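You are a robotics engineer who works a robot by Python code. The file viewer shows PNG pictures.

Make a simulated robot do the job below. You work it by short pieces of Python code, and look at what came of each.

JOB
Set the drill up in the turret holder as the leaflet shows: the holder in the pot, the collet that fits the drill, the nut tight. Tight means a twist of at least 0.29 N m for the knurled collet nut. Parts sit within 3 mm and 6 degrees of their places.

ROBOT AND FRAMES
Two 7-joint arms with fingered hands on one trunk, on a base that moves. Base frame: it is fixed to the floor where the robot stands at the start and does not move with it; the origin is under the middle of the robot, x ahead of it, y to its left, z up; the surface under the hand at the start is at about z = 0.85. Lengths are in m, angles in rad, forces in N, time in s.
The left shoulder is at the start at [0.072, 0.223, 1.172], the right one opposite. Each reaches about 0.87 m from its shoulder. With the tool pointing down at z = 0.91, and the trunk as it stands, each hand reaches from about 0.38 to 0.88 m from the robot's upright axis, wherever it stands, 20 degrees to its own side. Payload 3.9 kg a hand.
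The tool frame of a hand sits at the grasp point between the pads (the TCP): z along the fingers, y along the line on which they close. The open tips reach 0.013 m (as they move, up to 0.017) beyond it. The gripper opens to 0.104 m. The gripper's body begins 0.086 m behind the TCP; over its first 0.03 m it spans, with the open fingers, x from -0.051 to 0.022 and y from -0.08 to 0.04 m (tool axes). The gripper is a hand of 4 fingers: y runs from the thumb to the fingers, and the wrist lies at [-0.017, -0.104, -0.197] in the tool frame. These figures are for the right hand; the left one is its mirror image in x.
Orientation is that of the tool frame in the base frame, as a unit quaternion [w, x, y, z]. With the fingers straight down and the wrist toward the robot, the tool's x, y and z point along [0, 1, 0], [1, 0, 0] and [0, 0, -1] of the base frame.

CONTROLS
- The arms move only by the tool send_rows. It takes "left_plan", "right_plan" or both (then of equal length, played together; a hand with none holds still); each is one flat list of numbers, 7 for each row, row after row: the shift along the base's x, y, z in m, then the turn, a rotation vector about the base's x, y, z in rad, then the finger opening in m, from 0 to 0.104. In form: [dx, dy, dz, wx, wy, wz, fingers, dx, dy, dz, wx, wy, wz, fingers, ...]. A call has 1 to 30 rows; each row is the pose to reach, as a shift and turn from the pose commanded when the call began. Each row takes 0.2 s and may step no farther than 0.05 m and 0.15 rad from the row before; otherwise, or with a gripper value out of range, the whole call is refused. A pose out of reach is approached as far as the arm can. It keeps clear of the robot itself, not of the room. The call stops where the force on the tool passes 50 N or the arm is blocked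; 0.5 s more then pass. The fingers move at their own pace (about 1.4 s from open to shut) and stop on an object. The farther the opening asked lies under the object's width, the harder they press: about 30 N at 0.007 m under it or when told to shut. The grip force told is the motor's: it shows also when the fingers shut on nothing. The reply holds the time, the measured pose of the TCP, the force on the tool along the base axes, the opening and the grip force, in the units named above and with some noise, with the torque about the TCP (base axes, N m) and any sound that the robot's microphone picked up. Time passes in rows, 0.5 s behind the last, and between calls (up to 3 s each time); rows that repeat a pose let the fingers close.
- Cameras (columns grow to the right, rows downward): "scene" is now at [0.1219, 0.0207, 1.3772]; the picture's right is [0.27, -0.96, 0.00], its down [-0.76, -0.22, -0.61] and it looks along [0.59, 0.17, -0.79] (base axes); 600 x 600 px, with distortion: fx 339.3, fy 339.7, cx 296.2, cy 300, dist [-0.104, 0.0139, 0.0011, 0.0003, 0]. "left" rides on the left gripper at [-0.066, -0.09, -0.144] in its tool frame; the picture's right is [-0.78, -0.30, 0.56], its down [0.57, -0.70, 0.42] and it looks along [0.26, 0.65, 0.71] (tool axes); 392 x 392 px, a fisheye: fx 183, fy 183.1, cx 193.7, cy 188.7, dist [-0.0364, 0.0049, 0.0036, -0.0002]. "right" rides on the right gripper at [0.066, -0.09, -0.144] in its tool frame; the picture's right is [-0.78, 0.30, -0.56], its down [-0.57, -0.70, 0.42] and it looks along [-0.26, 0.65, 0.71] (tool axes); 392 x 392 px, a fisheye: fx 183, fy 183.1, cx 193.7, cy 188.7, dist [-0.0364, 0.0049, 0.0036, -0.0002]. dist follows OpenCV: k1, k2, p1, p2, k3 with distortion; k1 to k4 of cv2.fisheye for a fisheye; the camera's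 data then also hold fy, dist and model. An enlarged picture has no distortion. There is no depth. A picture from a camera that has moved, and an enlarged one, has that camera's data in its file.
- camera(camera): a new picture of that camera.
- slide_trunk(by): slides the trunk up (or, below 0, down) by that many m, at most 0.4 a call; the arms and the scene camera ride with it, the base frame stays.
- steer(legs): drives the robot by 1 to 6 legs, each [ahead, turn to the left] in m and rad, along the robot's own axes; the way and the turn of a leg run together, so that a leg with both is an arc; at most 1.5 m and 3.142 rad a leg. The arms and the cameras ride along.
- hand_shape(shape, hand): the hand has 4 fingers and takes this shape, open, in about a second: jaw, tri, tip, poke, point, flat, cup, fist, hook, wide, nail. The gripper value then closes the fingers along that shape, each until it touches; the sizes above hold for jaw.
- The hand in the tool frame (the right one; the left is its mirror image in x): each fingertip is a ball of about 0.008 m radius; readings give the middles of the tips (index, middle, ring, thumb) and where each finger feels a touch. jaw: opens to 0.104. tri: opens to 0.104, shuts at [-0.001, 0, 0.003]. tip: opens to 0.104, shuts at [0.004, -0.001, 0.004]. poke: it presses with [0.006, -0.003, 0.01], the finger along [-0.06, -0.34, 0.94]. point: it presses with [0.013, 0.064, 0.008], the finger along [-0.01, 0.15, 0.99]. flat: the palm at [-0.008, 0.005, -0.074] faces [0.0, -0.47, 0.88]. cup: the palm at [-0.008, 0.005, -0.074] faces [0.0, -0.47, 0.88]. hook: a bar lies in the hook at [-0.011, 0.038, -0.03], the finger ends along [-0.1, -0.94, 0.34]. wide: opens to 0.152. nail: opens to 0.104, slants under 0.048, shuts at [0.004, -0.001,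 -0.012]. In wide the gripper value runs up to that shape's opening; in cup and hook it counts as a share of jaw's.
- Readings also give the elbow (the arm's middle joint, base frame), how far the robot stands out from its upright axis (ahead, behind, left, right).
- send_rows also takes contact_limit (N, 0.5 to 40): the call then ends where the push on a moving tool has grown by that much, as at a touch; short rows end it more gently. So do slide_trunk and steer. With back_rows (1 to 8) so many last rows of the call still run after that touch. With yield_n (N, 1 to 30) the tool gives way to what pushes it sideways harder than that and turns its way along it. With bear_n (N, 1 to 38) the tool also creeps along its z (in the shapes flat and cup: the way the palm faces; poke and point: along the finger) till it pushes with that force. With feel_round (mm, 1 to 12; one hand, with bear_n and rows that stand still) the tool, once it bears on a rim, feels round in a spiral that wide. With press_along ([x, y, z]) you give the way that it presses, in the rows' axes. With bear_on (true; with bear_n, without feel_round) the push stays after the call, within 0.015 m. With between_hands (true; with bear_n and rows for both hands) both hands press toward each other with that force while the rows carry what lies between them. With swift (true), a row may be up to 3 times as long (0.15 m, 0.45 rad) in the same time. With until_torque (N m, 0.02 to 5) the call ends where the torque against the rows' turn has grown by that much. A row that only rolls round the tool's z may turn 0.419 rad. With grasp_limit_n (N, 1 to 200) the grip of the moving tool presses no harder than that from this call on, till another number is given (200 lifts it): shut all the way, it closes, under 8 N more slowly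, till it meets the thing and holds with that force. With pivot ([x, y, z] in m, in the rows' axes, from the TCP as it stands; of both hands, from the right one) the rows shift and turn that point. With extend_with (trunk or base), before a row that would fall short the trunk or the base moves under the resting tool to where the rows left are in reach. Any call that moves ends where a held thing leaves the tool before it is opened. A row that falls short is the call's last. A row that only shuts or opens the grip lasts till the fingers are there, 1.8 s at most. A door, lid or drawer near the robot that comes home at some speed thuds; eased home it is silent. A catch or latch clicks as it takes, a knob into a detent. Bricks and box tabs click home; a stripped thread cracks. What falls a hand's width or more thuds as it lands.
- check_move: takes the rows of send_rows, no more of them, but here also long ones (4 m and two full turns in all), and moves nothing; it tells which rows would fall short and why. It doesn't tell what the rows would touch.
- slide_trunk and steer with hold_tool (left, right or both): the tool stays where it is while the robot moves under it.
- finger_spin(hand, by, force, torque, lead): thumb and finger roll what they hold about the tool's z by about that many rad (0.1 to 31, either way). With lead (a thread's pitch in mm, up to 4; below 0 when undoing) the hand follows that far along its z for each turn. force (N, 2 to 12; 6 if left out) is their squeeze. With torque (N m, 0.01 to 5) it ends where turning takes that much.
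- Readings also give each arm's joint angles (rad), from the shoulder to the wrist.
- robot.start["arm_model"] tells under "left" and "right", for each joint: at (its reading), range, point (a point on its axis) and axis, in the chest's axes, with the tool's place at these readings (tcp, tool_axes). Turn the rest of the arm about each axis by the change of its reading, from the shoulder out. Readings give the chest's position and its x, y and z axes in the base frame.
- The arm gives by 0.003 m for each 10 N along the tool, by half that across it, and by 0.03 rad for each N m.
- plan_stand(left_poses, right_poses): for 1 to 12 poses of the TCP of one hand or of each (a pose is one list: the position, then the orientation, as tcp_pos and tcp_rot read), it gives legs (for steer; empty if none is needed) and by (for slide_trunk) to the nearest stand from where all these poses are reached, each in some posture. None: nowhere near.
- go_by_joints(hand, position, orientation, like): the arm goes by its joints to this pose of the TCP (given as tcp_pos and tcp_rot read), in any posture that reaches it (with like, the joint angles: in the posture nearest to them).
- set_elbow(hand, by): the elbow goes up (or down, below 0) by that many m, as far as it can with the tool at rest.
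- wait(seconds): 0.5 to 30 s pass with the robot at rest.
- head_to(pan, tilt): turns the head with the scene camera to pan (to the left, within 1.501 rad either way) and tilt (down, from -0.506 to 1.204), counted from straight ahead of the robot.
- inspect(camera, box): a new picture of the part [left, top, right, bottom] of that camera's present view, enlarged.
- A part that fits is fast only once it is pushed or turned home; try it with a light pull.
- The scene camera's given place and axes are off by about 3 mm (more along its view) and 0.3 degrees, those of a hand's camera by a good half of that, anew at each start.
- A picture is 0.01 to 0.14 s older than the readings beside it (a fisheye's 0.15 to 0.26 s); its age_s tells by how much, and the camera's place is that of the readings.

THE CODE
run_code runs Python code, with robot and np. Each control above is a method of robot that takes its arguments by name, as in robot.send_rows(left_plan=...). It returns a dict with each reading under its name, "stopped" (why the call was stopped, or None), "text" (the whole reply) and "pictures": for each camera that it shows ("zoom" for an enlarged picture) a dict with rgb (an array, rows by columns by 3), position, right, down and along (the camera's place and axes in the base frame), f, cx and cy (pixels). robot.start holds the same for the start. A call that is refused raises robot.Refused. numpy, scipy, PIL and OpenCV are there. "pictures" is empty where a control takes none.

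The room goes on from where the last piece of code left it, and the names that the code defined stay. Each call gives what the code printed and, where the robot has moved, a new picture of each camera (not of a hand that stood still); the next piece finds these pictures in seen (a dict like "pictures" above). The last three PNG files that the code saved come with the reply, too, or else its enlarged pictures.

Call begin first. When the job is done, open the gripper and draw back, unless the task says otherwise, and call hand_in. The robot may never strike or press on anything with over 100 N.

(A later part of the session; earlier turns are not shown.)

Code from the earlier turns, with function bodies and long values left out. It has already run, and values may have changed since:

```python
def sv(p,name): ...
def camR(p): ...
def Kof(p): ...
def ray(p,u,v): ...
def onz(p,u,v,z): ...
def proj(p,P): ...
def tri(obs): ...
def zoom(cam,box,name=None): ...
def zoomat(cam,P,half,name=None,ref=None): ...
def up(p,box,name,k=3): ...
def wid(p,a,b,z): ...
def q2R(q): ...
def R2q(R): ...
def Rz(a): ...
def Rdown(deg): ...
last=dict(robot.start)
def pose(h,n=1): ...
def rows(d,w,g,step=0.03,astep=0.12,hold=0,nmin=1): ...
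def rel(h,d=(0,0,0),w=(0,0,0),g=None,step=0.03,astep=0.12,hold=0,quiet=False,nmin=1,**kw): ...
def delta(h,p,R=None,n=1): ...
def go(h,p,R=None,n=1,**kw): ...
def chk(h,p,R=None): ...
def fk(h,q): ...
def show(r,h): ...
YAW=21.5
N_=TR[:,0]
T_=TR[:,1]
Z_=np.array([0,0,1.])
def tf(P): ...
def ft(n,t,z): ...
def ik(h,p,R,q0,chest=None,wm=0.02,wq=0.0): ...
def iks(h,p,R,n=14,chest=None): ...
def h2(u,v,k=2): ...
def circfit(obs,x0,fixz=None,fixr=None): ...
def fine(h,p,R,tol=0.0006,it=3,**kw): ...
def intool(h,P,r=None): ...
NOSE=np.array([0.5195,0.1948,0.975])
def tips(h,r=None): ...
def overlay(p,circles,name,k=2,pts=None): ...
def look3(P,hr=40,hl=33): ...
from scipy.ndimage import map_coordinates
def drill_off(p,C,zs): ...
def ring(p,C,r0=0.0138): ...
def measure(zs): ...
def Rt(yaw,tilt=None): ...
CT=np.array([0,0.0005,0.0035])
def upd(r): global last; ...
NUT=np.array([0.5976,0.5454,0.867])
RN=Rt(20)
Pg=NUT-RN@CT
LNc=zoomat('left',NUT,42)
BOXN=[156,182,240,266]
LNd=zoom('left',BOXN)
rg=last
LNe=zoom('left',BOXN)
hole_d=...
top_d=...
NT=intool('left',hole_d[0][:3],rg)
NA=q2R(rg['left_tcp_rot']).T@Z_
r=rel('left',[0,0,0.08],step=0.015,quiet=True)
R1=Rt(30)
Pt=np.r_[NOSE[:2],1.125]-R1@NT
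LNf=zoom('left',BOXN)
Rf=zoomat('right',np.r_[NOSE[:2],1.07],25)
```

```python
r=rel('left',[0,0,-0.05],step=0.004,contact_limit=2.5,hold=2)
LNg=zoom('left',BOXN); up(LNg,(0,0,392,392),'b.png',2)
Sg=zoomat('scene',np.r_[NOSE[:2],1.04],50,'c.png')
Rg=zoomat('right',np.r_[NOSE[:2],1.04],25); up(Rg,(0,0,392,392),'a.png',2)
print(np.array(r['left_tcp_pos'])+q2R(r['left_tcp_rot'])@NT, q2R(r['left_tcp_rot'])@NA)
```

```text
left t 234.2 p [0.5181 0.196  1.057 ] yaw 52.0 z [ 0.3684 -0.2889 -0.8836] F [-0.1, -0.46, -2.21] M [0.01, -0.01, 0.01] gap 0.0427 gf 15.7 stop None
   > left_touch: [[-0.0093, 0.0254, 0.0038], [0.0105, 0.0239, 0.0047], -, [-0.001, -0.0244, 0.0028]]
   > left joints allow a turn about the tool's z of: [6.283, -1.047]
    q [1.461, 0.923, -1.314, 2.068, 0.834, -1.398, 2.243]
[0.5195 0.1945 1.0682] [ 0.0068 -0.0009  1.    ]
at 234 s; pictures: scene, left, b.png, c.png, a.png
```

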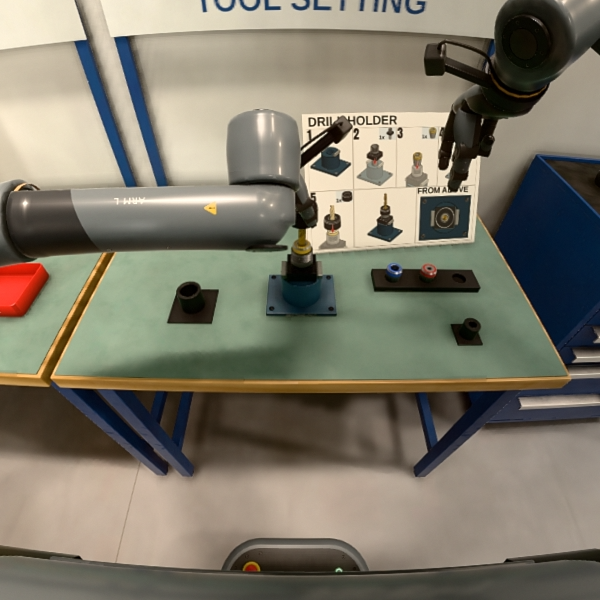

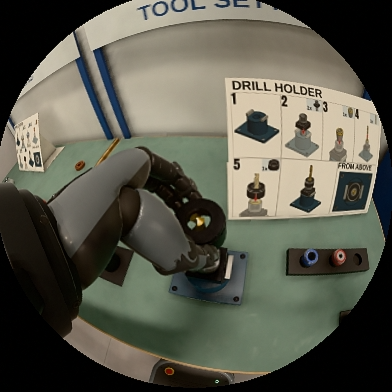

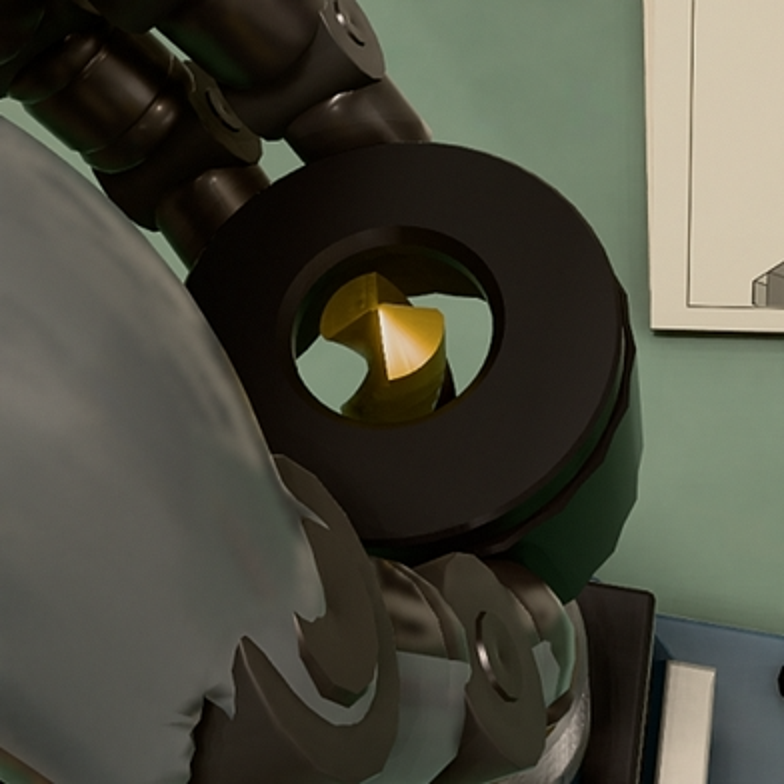

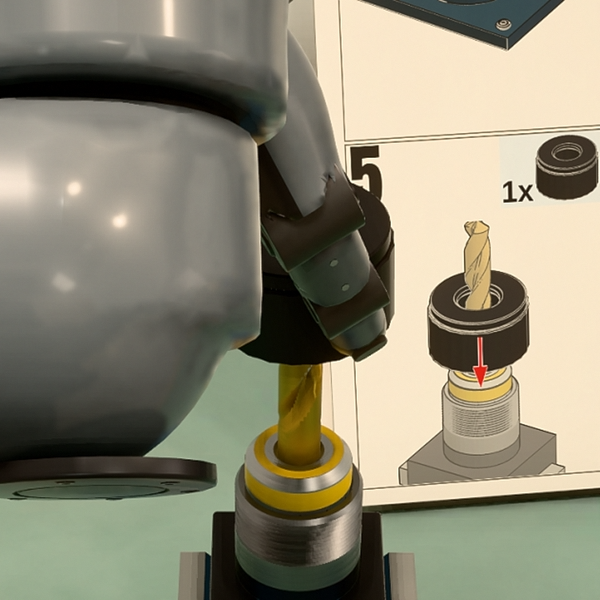

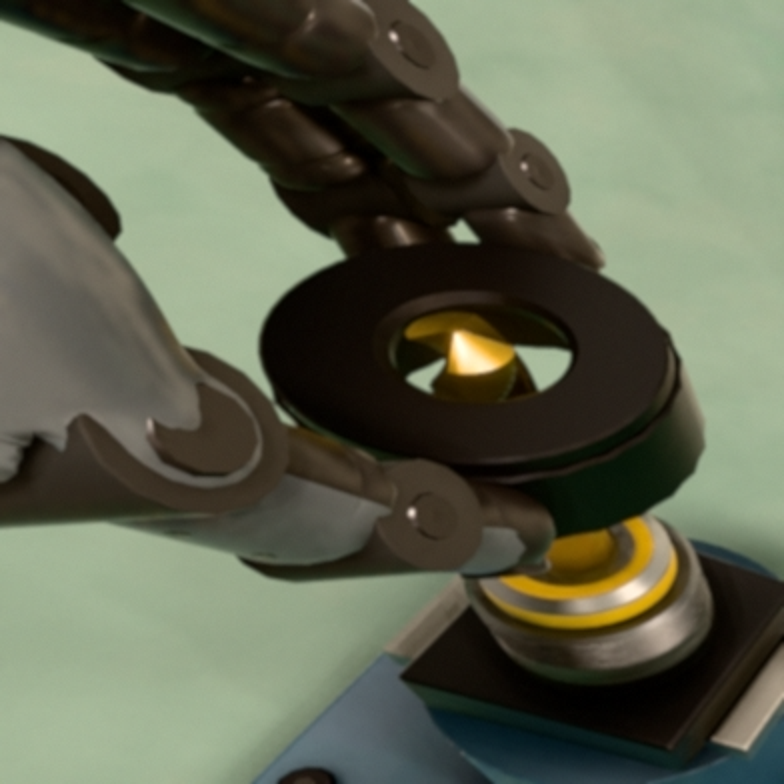

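```python
r=rel('left',[0,0,-0.047],step=0.004,contact_limit=2.5,hold=2)
def look4(zc=1.02):
    a=zoomat('left',np.r_[NOSE[:2],zc],55); up(a,(0,0,392,392),'b.png',2)
    b=zoomat('scene',np.r_[NOSE[:2],zc-0.02],50,'c.png')
    c=zoomat('right',np.r_[NOSE[:2],zc],30); up(c,(0,0,392,392),'a.png',2)
    return a,b,c
def nutpose(r=None):
    r=r or last; R=q2R(r['left_tcp_rot']); return np.array(r['left_tcp_pos'])+R@NT,R@NA
Lh,Sh,Rh=look4(1.035); print(nutpose())
```

```text
left t 237.2 p [0.5174 0.1961 1.0085] yaw 52.0 z [ 0.3684 -0.2889 -0.8836] F [-0.2, 0.24, -1.7] M [0.01, 0.03, 0.01] gap 0.0427 gf 15.7 stop None
   > left_touch: [[-0.0088, 0.0264, 0.0038], [0.0105, 0.0242, 0.0051], -, [-0.0005, -0.0252, 0.003]]
   > left joints allow a turn about the tool's z of: [6.283, -1.222]
    q [1.381, 0.897, -1.37, 2.059, 0.716, -1.361, 2.285]
(array([0.5188, 0.1946, 1.0197]), array([ 0.0068, -0.0009,  1.    ]))
at 237 s; pictures: scene, left, b.png, c.png, a.png
```

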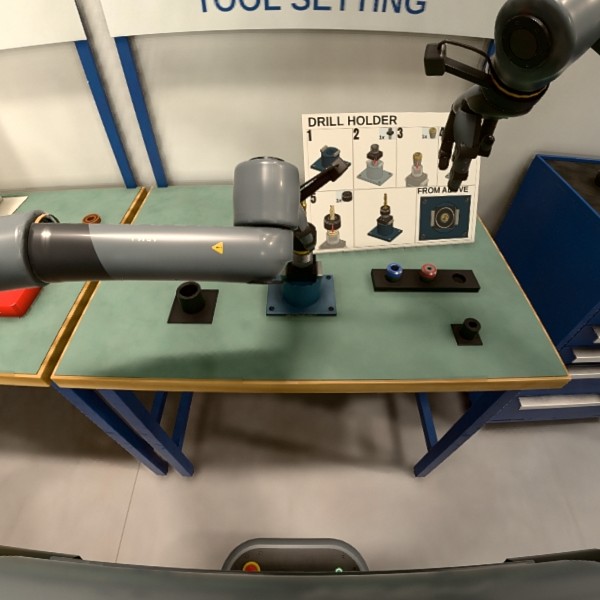

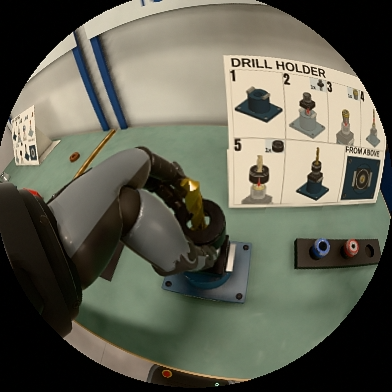

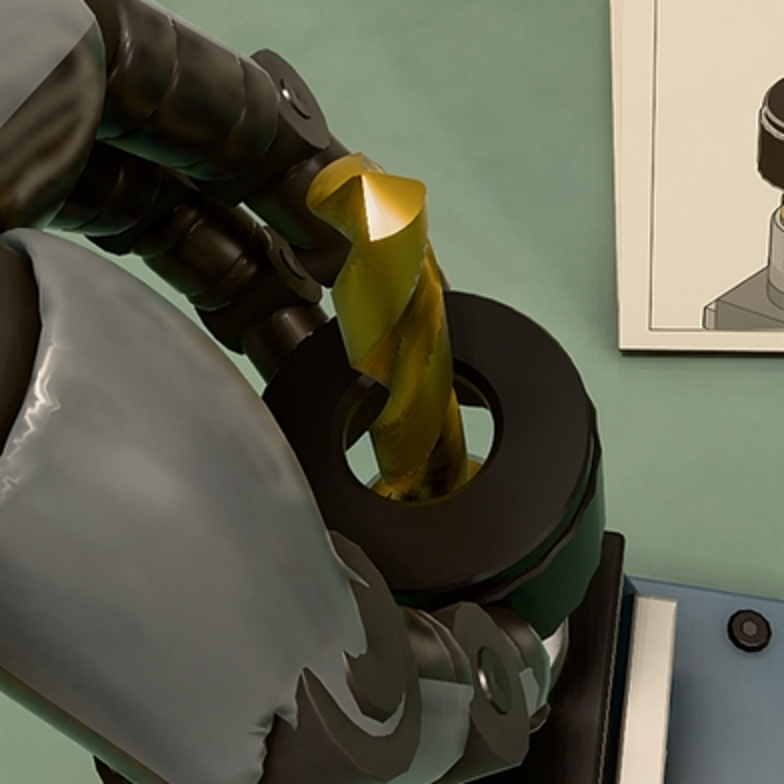

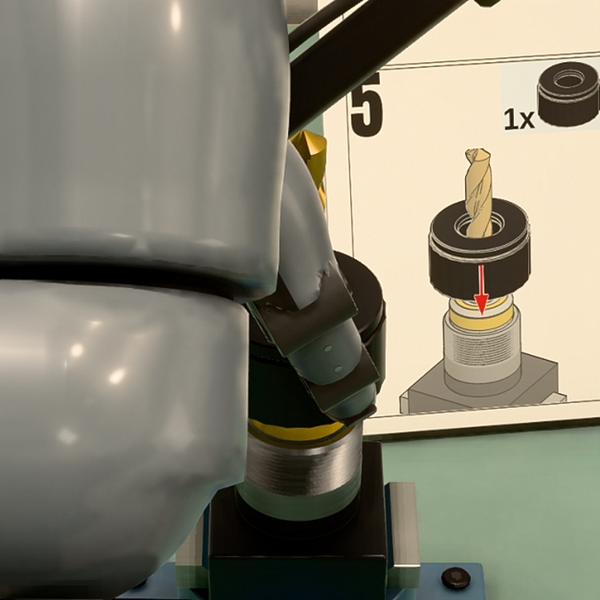

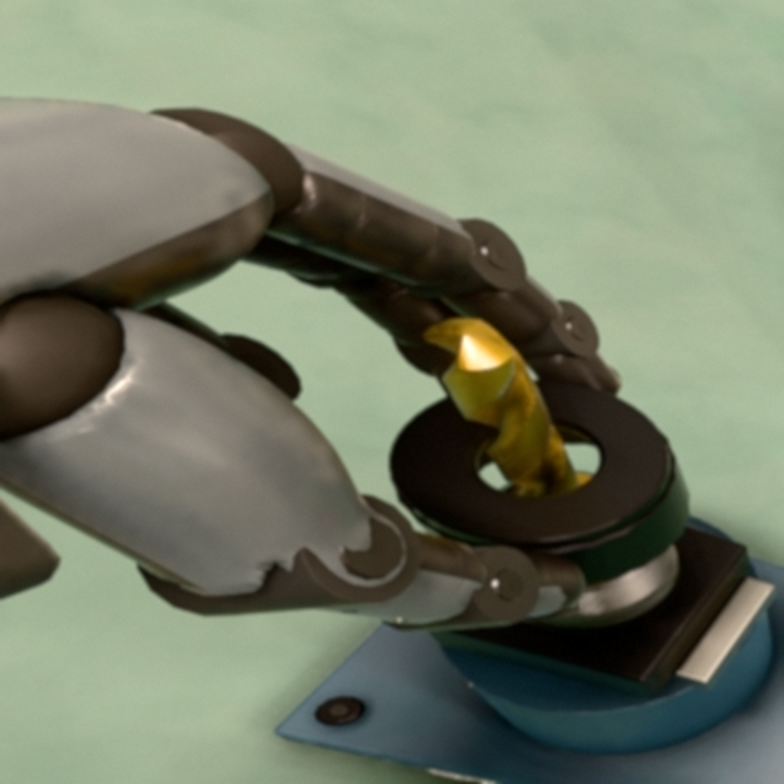

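```python
r=rel('left',[0.0003,0.0007,-0.006],step=0.002,contact_limit=3,quiet=True)
if not r['stopped']: r=rel('left',[0,0,-0.022],step=0.001,contact_limit=3)
else: show(r,'left')
show(upd(robot.wait(seconds=1)),'left'); print(nutpose())
Lh,Sh,Rh=look4(1.02)
```

```text
left t 241.0 p [0.5181 0.1966 0.9961] yaw 52.0 z [ 0.3691 -0.2871 -0.8839] F [0.7, -0.2, -0.9] M [0.0, 0.01, 0.0] gap 0.0429 gf 15.9 stop stopped in row 10 (left hand): the force on the tool changed by as much as was asked; the commanded pose now lies on the row's line, as far along as the tool got
   > left_touch: [[-0.0089, 0.0269, 0.0039], [0.0098, 0.0238, 0.005], -, [-0.0018, -0.0254, 0.0034]]
   > left joints allow a turn about the tool's z of: [6.283, -1.222]
   > stopped in row 10 (left hand): the force on the tool changed by as much as was asked; the commanded pose now lies on the row's line, as far along as the tool got
    q [1.382, 0.895, -1.407, 2.053, 0.696, -1.335, 2.307]
left t 242.0 p [0.5181 0.1966 0.9962] yaw 51.9 z [ 0.3699 -0.2901 -0.8826] F [-0.2, 0.05, -0.62] M [0.01, 0.05, -0.01] gap 0.0428 gf 16.4 stop None
   > left_touch: [[-0.0087, 0.0254, 0.0034], [0.0103, 0.0243, 0.0044], -, [-0.0016, -0.0245, 0.0037]]
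    q [1.382, 0.895, -1.407, 2.053, 0.696, -1.335, 2.307]
(array([0.5195, 0.1951, 1.0074]), array([ 0.0043, -0.0006,  1.    ]))
at 242 s; pictures: scene, left, b.png, c.png, a.png
```

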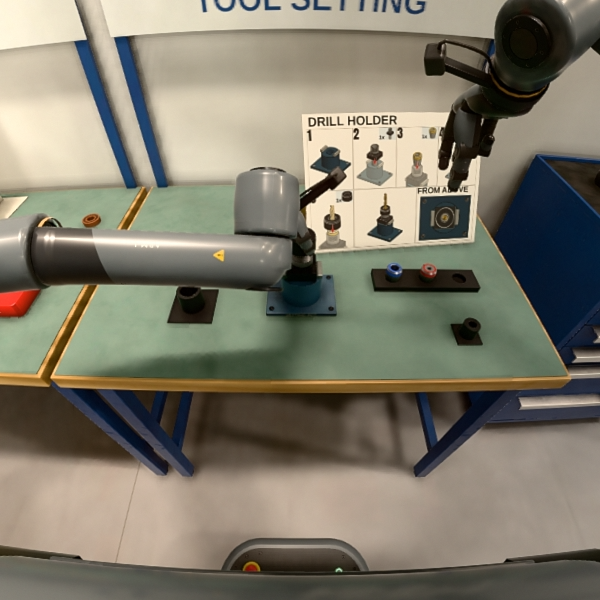

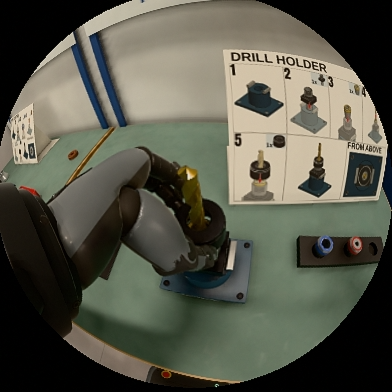

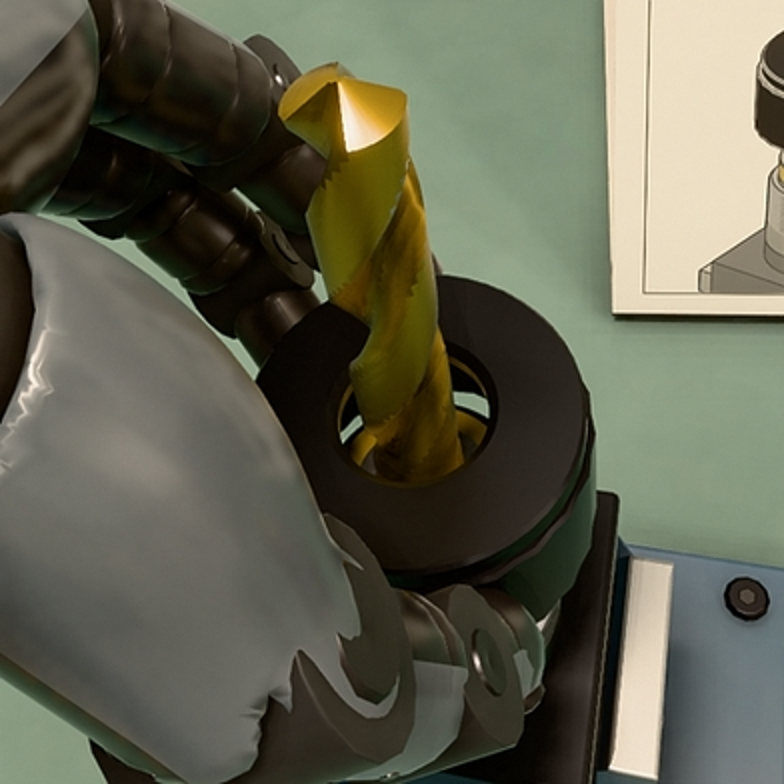

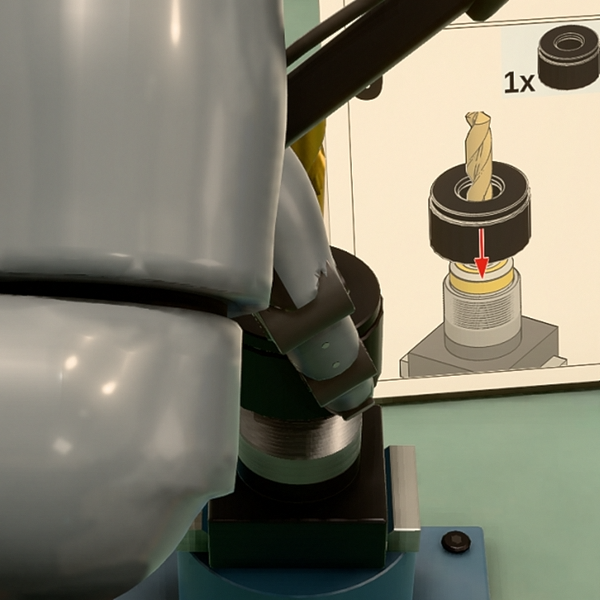

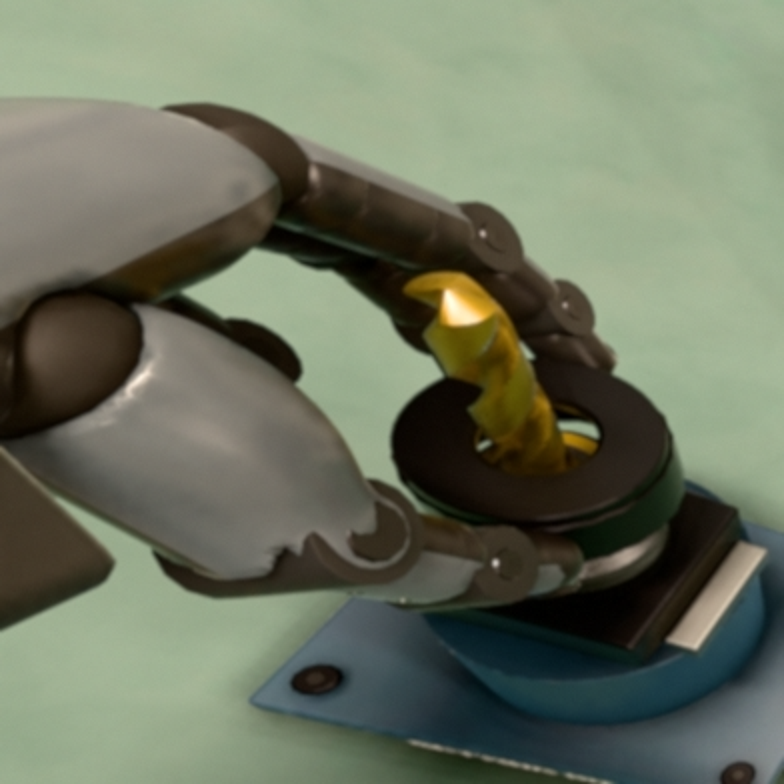

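```python
AX=np.array([0.5193,0.1951])
def yawrel(r=None):
    r=r or last; R=q2R(r['left_tcp_rot']); return np.degrees(np.arctan2(R[1,1],R[0,1]))-YAW
def axtorque(r):
    F=np.array(r.get('left_mean force',r['left_wrist_force'])); p=np.array(r['left_tcp_pos'])
    return r['left_moment'][2]+np.cross(p-np.r_[AX,p[2]],F)[2]
def turn(deg,dz=0.0,astep=0.07,hold=0,**kw):
    p=np.array(last['left_tcp_pos']); piv=[float(AX[0]-p[0]),float(AX[1]-p[1]),0.0]
    r=rel('left',[0,0,dz],[0,0,np.radians(deg)],astep=astep,hold=hold,quiet=True,pivot=piv,**kw)
    return r
def st(r,tag=''):
    P,A=nutpose(r)
    print(tag,'t',r['time_s'],'yaw %.1f'%yawrel(r),'top',P,'ax',A[:2],'F',r.get('left_mean force',r['left_wrist_force']),'M',r['left_moment'],'gap',r['left_finger_gap'],'gf',r['left_grip_force'],r['stopped'] or '')
    known=('time_s','left_tcp','right_','left_wrist','left_mo','left_me','left_finger','left_grip_f','left_shape','left_joint','left joints allow','left_touch','left_elbow','trunk travel','robot x','stands out','chest ','head pan','stopped in')
    for l in r['text'].split('\n'):
        if not l.startswith(known): print('   >',l)
BEAR=dict(bear_n=4,press_along=[0,0,-1])
r=rel('left',hold=5,quiet=True,**BEAR); st(r,'press')
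r=turn(12,astep=0.04,hold=2,**BEAR); st(r,'back')
for i in range(3):
    r=turn(-20,astep=0.05,hold=2,until_torque=0.2,**BEAR); st(r,'cw')
    if r['stopped']: break
Lh,Sh,Rh=look4(1.02)
```

```text
press t 243.7 yaw 30.4 top [0.5208 0.1959 1.0066] ax [0.0051 0.0017] F [0.21, 0.12, 1.34] M [-0.08, 0.03, -0.02] gap 0.0434 gf 16.2 
back t 245.8 yaw 42.5 top [0.5187 0.1943 1.0055] ax [0.0013 0.0044] F [-3.05, -1.45, 1.82] M [-0.11, 0.07, -0.02] gap 0.0432 gf 16.3 
cw t 248.1 yaw 22.4 top [0.5178 0.1964 1.0014] ax [ 0.0007 -0.0034] F [-1.98, -1.29, 1.82] M [0.07, -0.08, 0.04] gap 0.042 gf 15.9 
cw t 250.4 yaw 2.4 top [0.5191 0.1974 1.0015] ax [-0.0049  0.003 ] F [-2.54, -0.92, 1.38] M [0.03, -0.07, 0.0] gap 0.042 gf 16.2 
cw t 252.7 yaw -17.4 top [0.5201 0.1958 1.0015] ax [-0.0031  0.0044] F [-3.15, -0.17, 1.53] M [0.0, 0.03, 0.03] gap 0.0426 gf 16.2
at 253 s; pictures: scene, left, b.png, c.png, a.png
```

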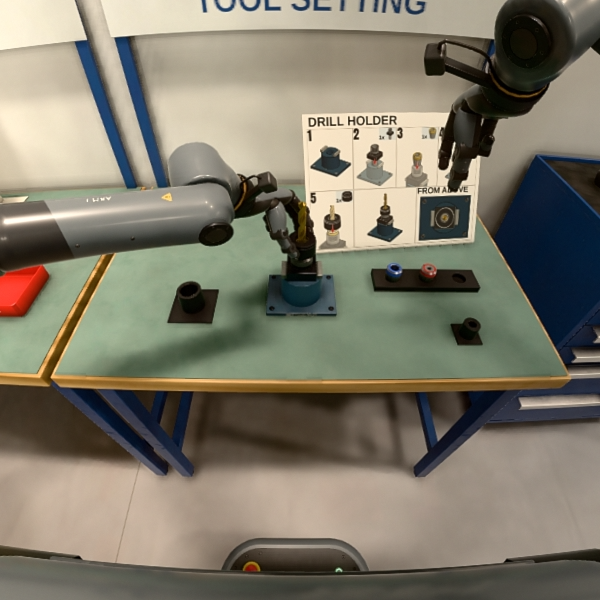

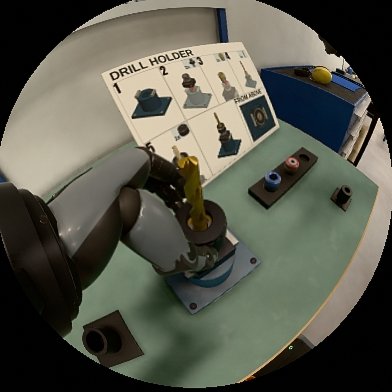

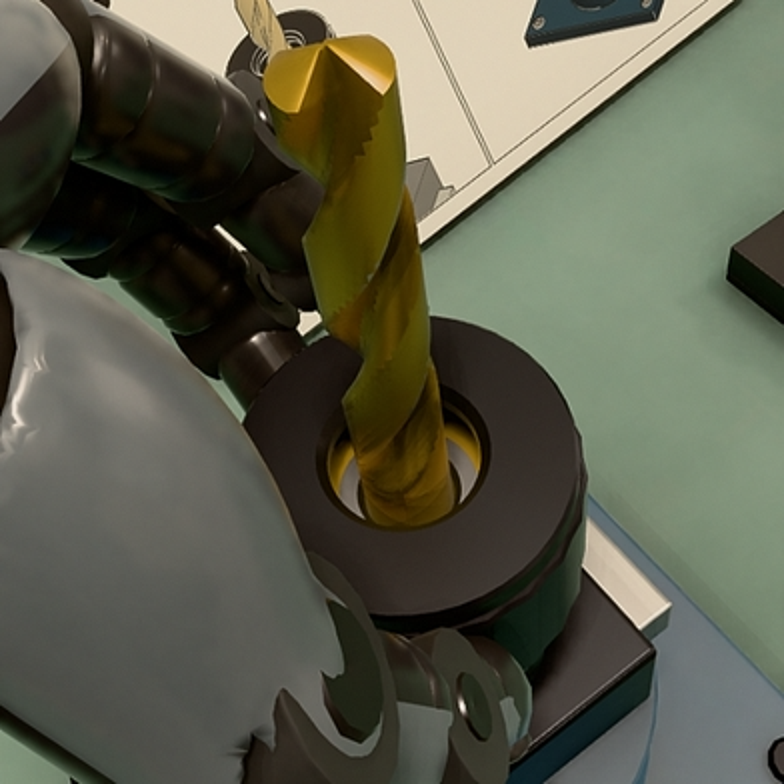

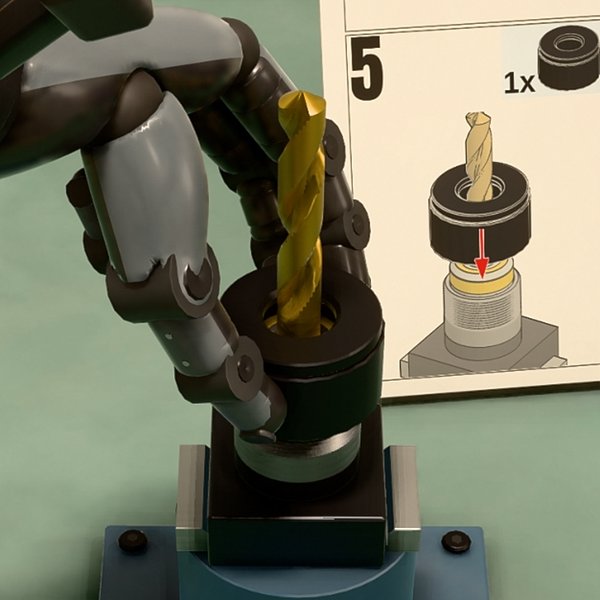

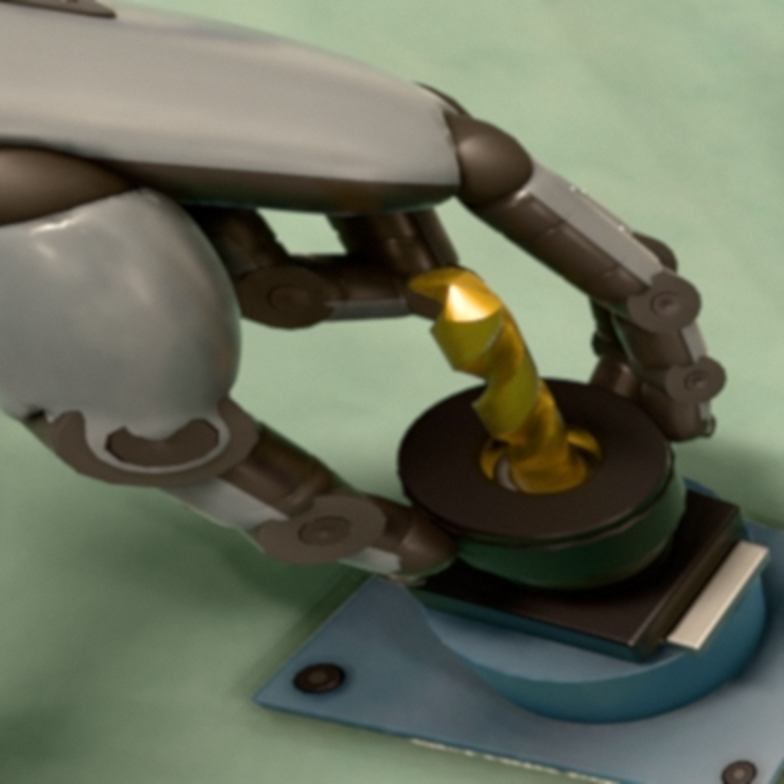

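```python
r=rel('left',[-0.001,-0.0002,0],hold=4,quiet=True,**BEAR); st(r,'ease')
AX=np.array([0.5188,0.1953])
for i in range(2):
    r=turn(-26,astep=0.06,hold=2,until_torque=0.2,**BEAR); st(r,'cw'); print(r['left_joint angles'])
    if r['stopped']: break
Lh,Sh,Rh=look4(1.02)
```

```text
ease t 254.2 yaw -17.3 top [0.5198 0.1959 1.0014] ax [-0.0055  0.0046] F [-1.34, -0.34, 2.71] M [0.01, -0.05, 0.0] gap 0.0423 gf 15.1 
cw t 256.7 yaw -43.3 top [0.5207 0.1971 1.0013] ax [-0.0051  0.0019] F [0.23, 2.44, 1.42] M [0.01, -0.03, 0.04] gap 0.0423 gf 16.3 
[1.33, 0.92, -1.189, 1.618, 1.897, -0.838, 0.237]
cw t 259.2 yaw -69.4 top [0.5215 0.1958 1.0009] ax [-0.0007  0.0002] F [2.3, 4.17, 1.55] M [-0.02, -0.03, -0.01] gap 0.0424 gf 16.1 
[1.347, 0.644, -1.031, 1.157, 2.096, -1.29, -0.361]
at 259 s; pictures: scene, left, b.png, c.png, a.png
```

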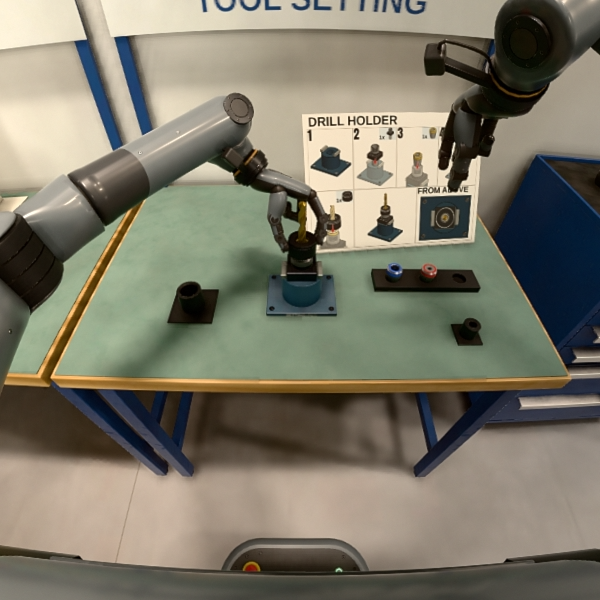

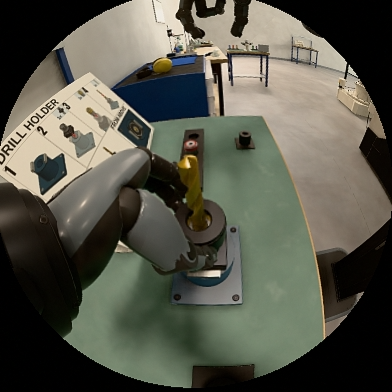

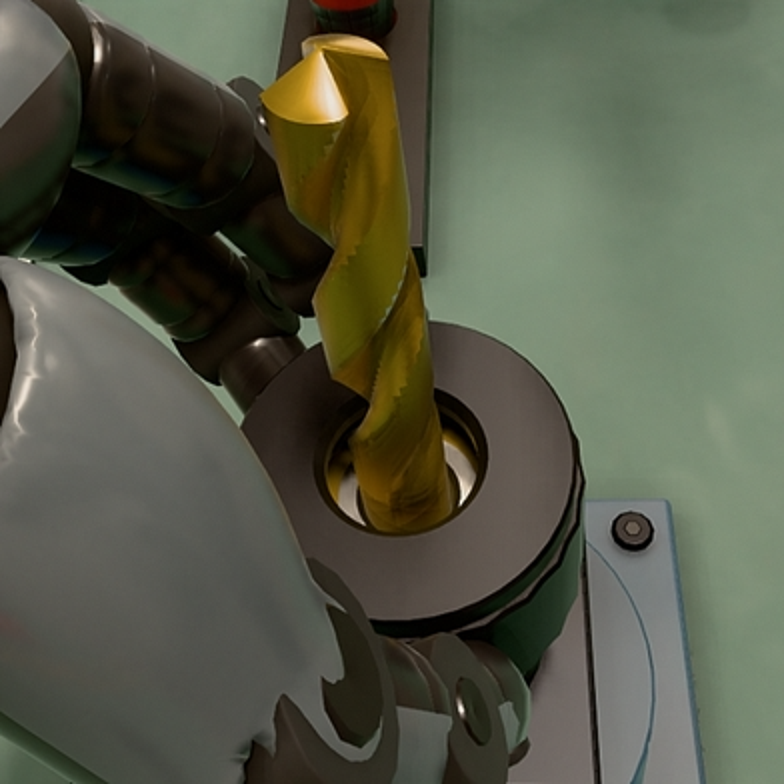

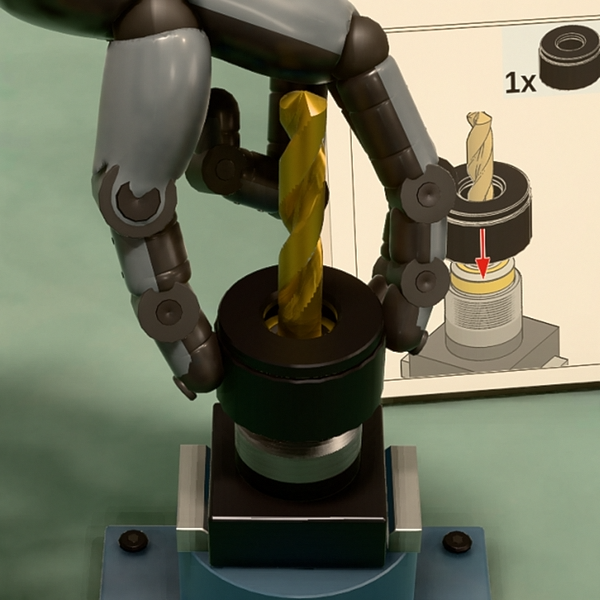

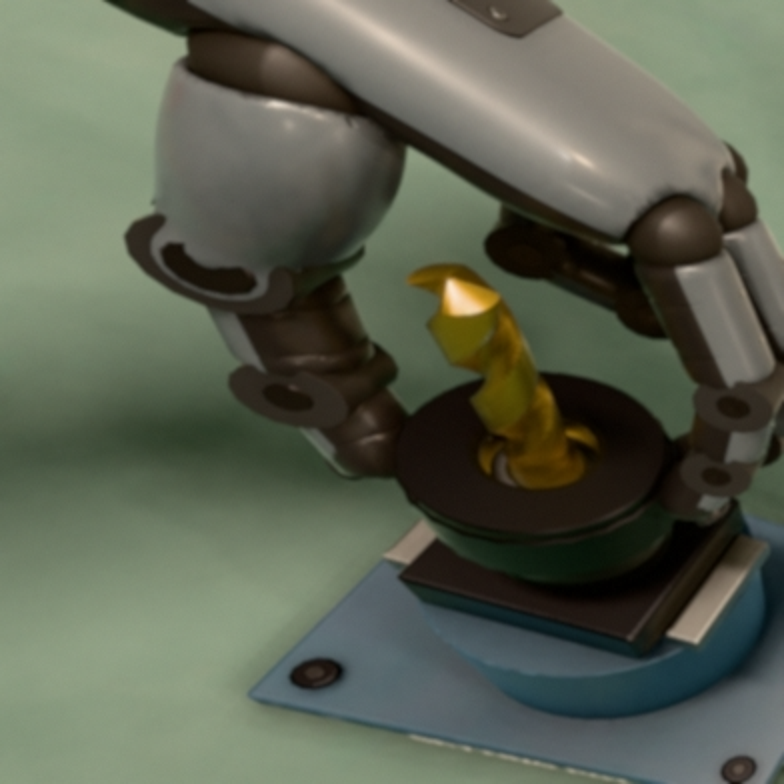

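```python
AX=np.array([0.5195,0.1954])
def nutheight(name=None):
    p=zoomat('scene',np.r_[NOSE[:2],1.0],50,name); im=np.asarray(p['rgb']).astype(float).sum(2)
    def edge(base,zs,sign):
        v=0
        for dt in (-0.002,-0.001,0,0.001,0.002):
            uv=proj(p,base+dt*T_+np.outer(zs,Z_)); v=v+map_coordinates(im,[uv[:,1],uv[:,0]],order=1)
        return v/5
    # block's front top edge (a bright line) as the reference, far top rim of the nut against the green
    zs=np.arange(0.932,0.946,0.00005); v=edge(np.r_[NOSE[:2],0]-0.027*N_,zs,1); zb=zs[np.argmax(v)]
    zs=np.arange(0.984,1.012,0.00005); v=edge(np.r_[NOSE[:2],0]+0.022*N_+0.012*T_,zs,1); g=np.convolve(np.diff(v),np.ones(9),'same'); zt=zs[np.argmax(g)]
    return zt,zb,p
ZG=None
def regrip(ztop,yaw=42,force=16):
    rel('left',g=0.070,hold=1,quiet=True)
    turn(yaw-yawrel(),astep=0.14)
    R=Rt(yaw); P=np.r_[AX,ztop-0.0145]-R@np.array([0,0.0003,0.0035])
    for i in range(2):
        d,w=delta('left',P,R)
        if np.linalg.norm(d)<0.0008 and np.linalg.norm(w)<0.008: break
        rel('left',d,w,hold=1,quiet=True)
    rel('left',g=0.056,quiet=True)
    r=rel('left',g=0.0,hold=4,quiet=True,grasp_limit_n=force); st(r,'  grip'); return r
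def stroke(lim=0.18,end=-68):
    r=turn(end-yawrel(),astep=0.075,hold=2,until_torque=lim,**BEAR); st(r,'  turned'); return r
zt,zb,_=nutheight(); print('nut top %.4f block %.4f diff %.4f'%(zt,zb,zt-zb)); D0=zt-zb; ZT=1.001
for k in range(2):
    regrip(ZT); r=stroke()
    zt,zb,_=nutheight('c.png'); print('nut top %.4f block %.4f diff %.4f'%(zt,zb,zt-zb))
    if r['stopped']: break
    ZT=1.001+min(0,(zt-zb)-D0)
```

```text
nut top 0.9975 block 0.9387 diff 0.0588
  grip t 271.5 yaw 42.0 top [0.5196 0.1933 1.0014] ax [0.0046 0.0036] F [0.18, -0.12, 0.08] M [-0.02, -0.01, 0.03] gap 0.0434 gf 15.6 
  turned t 277.4 yaw -67.7 top [0.521  0.1956 0.9989] ax [-0.0069  0.0013] F [4.38, -2.55, 4.06] M [0.0, 0.02, 0.05] gap 0.0434 gf 16.3 
nut top 0.9971 block 0.9386 diff 0.0585
  grip t 288.7 yaw 41.9 top [0.5198 0.1953 1.0006] ax [-0.0026  0.0008] F [-0.05, -0.43, -0.08] M [-0.02, -0.01, -0.02] gap 0.0436 gf 16.2 
  turned t 294.6 yaw -67.6 top [0.5204 0.1954 0.9996] ax [-0.006  -0.0009] F [2.66, -0.92, 3.51] M [-0.02, -0.04, 0.07] gap 0.0432 gf 15.7 
nut top 0.9963 block 0.9387 diff 0.0576
at 295 s; pictures: scene, c.png
```

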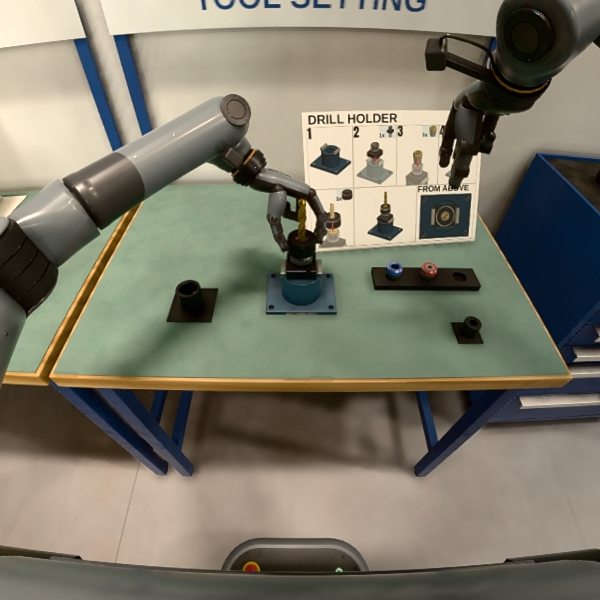

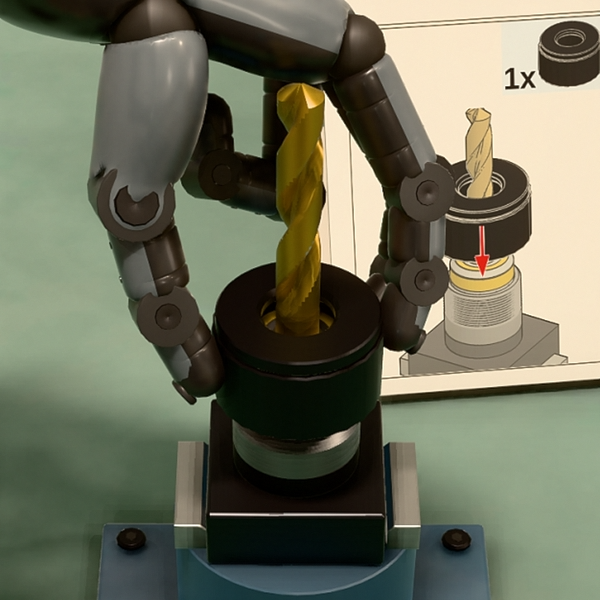

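```python
for k in range(4):
    regrip(ZT); r=stroke()
    zt,zb,_=nutheight('c.png'); print('nut top %.4f block %.4f diff %.4f'%(zt,zb,zt-zb))
    if r['stopped'] or r['left_moment'][2]>0.15: break
    ZT=1.001+float(np.clip((zt-zb)-D0,ZT-1.001-0.001,0))
```

```text
grip t 306.0 yaw 42.1 top [0.5208 0.1939 0.9979] ax [ 0.0094 -0.0035] F [0.26, 0.0, -0.02] M [0.02, 0.04, 0.03] gap 0.0429 gf 15.9 
  turned t 311.8 yaw -67.7 top [0.5191 0.1949 0.9969] ax [-0.0104 -0.0069] F [3.91, -0.72, 3.85] M [-0.02, -0.08, 0.05] gap 0.0433 gf 16.0 
nut top 0.9961 block 0.9389 diff 0.0572
  grip t 322.7 yaw 42.1 top [0.5204 0.1938 0.9984] ax [0.0071 0.0036] F [0.33, -0.19, 0.02] M [-0.02, 0.04, 0.07] gap 0.0436 gf 16.0 
  turned t 328.8 yaw -68.2 top [0.5186 0.1932 0.9974] ax [-0.0044 -0.0023] F [2.66, -2.17, 4.02] M [0.0, -0.03, 0.07] gap 0.0437 gf 16.1 
nut top 0.9956 block 0.9389 diff 0.0566
  grip t 339.6 yaw 41.9 top [0.5204 0.1945 0.9992] ax [0.004  0.0013] F [0.28, -0.17, 0.07] M [0.01, 0.06, 0.03] gap 0.0436 gf 16.0 
  turned t 345.7 yaw -67.9 top [0.5182 0.1951 0.9979] ax [-0.0046 -0.0056] F [4.14, -0.62, 3.81] M [0.0, -0.06, 0.06] gap 0.0435 gf 16.3 
nut top 0.9950 block 0.9386 diff 0.0564
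  grip t 356.7 yaw 42.2 top [0.5213 0.1931 0.998 ] ax [0.0114 0.0031] F [0.06, -0.81, -0.19] M [-0.01, 0.03, 0.03] gap 0.0438 gf 16.4 
  turned t 362.5 yaw -68.1 top [0.5193 0.1953 0.9974] ax [-0.0145 -0.0043] F [5.11, -2.89, 3.95] M [-0.06, -0.07, 0.05] gap 0.0434 gf 16.1 
nut top 0.9946 block 0.9386 diff 0.0560
at 363 s; pictures: scene, c.png
```

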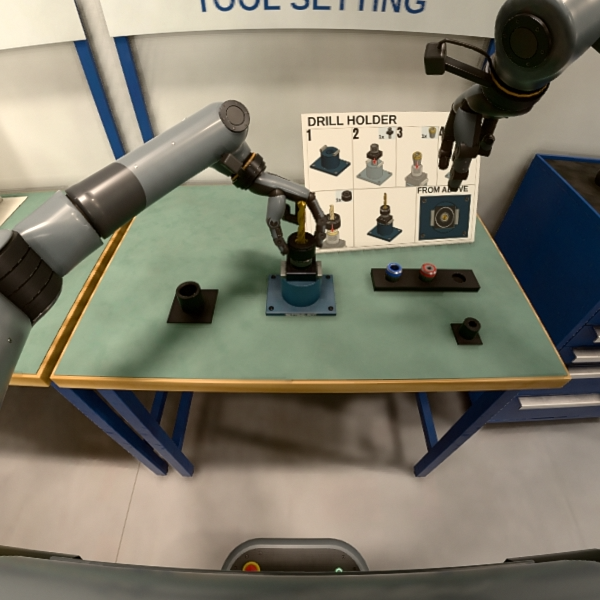

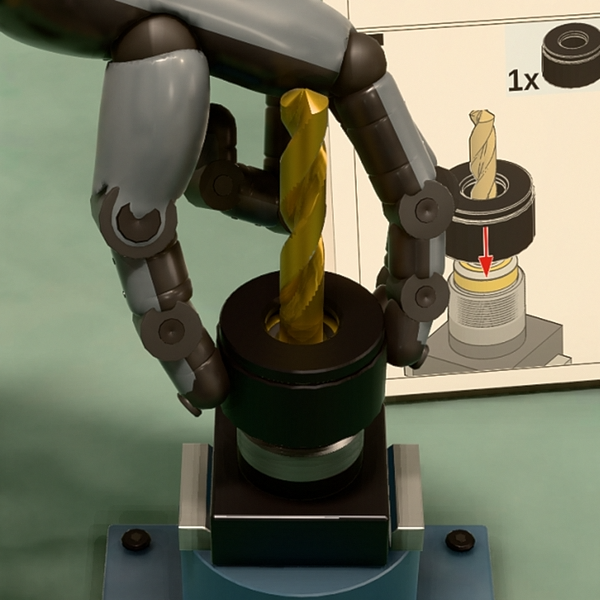

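```python
for k in range(5):
    regrip(ZT); r=stroke()
    zt,zb,_=nutheight('c.png'); print('nut top %.4f block %.4f diff %.4f'%(zt,zb,zt-zb))
    if r['stopped'] or r['left_moment'][2]>0.15: break
    ZT=1.001+float(np.clip((zt-zb)-D0,ZT-1.001-0.001,0))
```

```text
grip t 373.4 yaw 42.5 top [0.5203 0.1945 0.9973] ax [ 0.0046 -0.0068] F [0.41, -0.04, 0.0] M [0.02, 0.05, 0.06] gap 0.0432 gf 15.8 
  turned t 379.2 yaw -68.4 top [0.5202 0.1938 0.9948] ax [-0.0095 -0.0012] F [2.91, -2.44, 4.31] M [0.0, -0.07, 0.06] gap 0.0428 gf 16.2 
nut top 0.9941 block 0.9390 diff 0.0550
  grip t 390.4 yaw 42.2 top [0.5194 0.194  0.9964] ax [0.0072 0.0041] F [0.35, 0.01, -0.08] M [-0.01, 0.0, 0.01] gap 0.0429 gf 16.1 
  turned t 396.2 yaw -67.9 top [0.519  0.1948 0.9952] ax [-0.0001 -0.0064] F [2.29, -3.08, 3.54] M [-0.02, -0.09, 0.05] gap 0.0429 gf 16.1 
nut top 0.9939 block 0.9385 diff 0.0553
  grip t 407.0 yaw 41.9 top [0.5207 0.1976 0.9973] ax [ 0.0163 -0.0016] F [0.32, 0.38, 0.04] M [-0.03, 0.04, 0.02] gap 0.0422 gf 15.7 
  turned t 412.8 yaw -67.6 top [0.5232 0.1931 0.9957] ax [-0.0169 -0.0074] F [3.34, 1.78, 3.6] M [0.03, -0.02, 0.04] gap 0.0409 gf 16.1 
nut top 0.9928 block 0.9380 diff 0.0547
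  grip t 423.4 yaw 42.0 top [0.5204 0.1949 0.9968] ax [0.0056 0.0079] F [0.02, -0.04, 0.1] M [-0.04, -0.02, -0.02] gap 0.0438 gf 15.9 
  turned t 429.2 yaw -67.5 top [0.5189 0.1939 0.9958] ax [-0.0014 -0.0017] F [2.05, -0.53, 4.53] M [0.02, -0.04, 0.08] gap 0.0434 gf 15.8 
nut top 0.9925 block 0.9380 diff 0.0544
  grip t 439.4 yaw 42.0 top [0.5192 0.1951 0.9959] ax [0.0088 0.0026] F [-0.19, -0.17, -0.18] M [0.03, 0.01, 0.01] gap 0.0427 gf 15.7 
  turned t 445.2 yaw -67.5 top [0.522  0.1939 0.9949] ax [-0.0043 -0.005 ] F [3.16, -1.37, 3.3] M [0.0, -0.04, 0.05] gap 0.0421 gf 16.1 
nut top 0.9919 block 0.9379 diff 0.0540
at 445 s; pictures: scene, c.png
```

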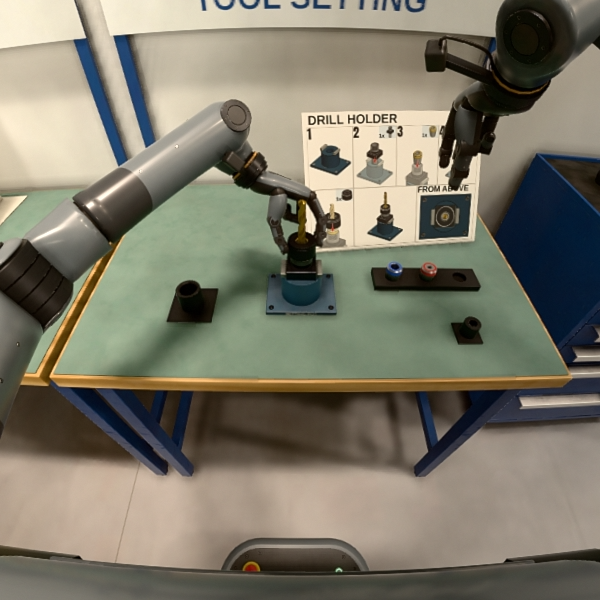

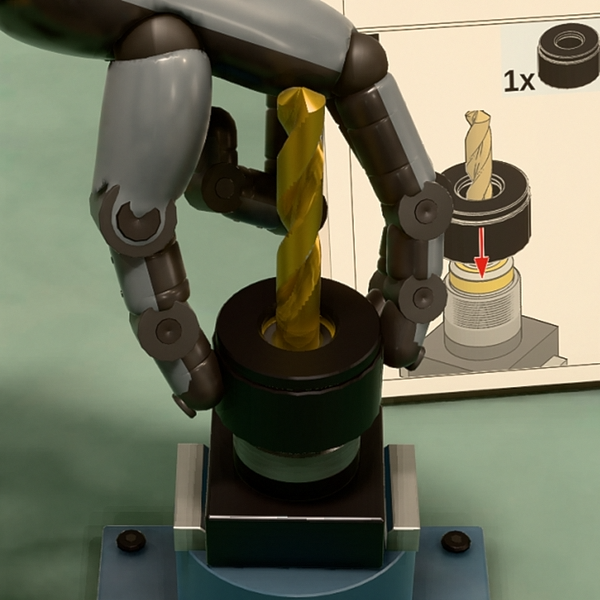

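```python
for k in range(4):
    regrip(ZT); r=stroke()
    zt,zb,_=nutheight('c.png'); print('nut top %.4f block %.4f diff %.4f'%(zt,zb,zt-zb))
    if r['stopped'] or r['left_moment'][2]>0.15: break
    ZT=1.001+float(np.clip((zt-zb)-D0,ZT-1.001-0.001,0))
a=zoomat('left',np.r_[NOSE[:2],1.02],60); up(a,(0,0,392,392),'b.png',2)
```

```text
grip t 456.2 yaw 42.0 top [0.5205 0.1927 0.9962] ax [ 0.0069 -0.0054] F [-0.06, -0.76, 0.12] M [0.01, 0.03, -0.03] gap 0.043 gf 15.8 
  turned t 462.2 yaw -67.8 top [0.5192 0.1944 0.9953] ax [-0.0082  0.0034] F [4.58, -5.14, 4.73] M [0.03, -0.04, 0.02] gap 0.0427 gf 16.1 
nut top 0.9913 block 0.9383 diff 0.0530
  grip t 473.3 yaw 42.3 top [0.5196 0.1938 0.9933] ax [0.0058 0.0069] F [0.17, -0.02, -0.02] M [-0.03, 0.03, -0.03] gap 0.0436 gf 15.5 
  turned t 477.4 yaw -12.0 top [0.5194 0.1946 0.9932] ax [ 0.0036 -0.0026] F [-0.2, -0.5, 0.7] M [0.04, 0.04, 0.11] gap 0.0433 gf 15.8 stopped in row 14 (left hand): the torque grew by the amount asked; the commanded pose is now the measured one
nut top 0.9973 block 0.9377 diff 0.0596
at 477 s; pictures: scene, left, c.png, b.png
```

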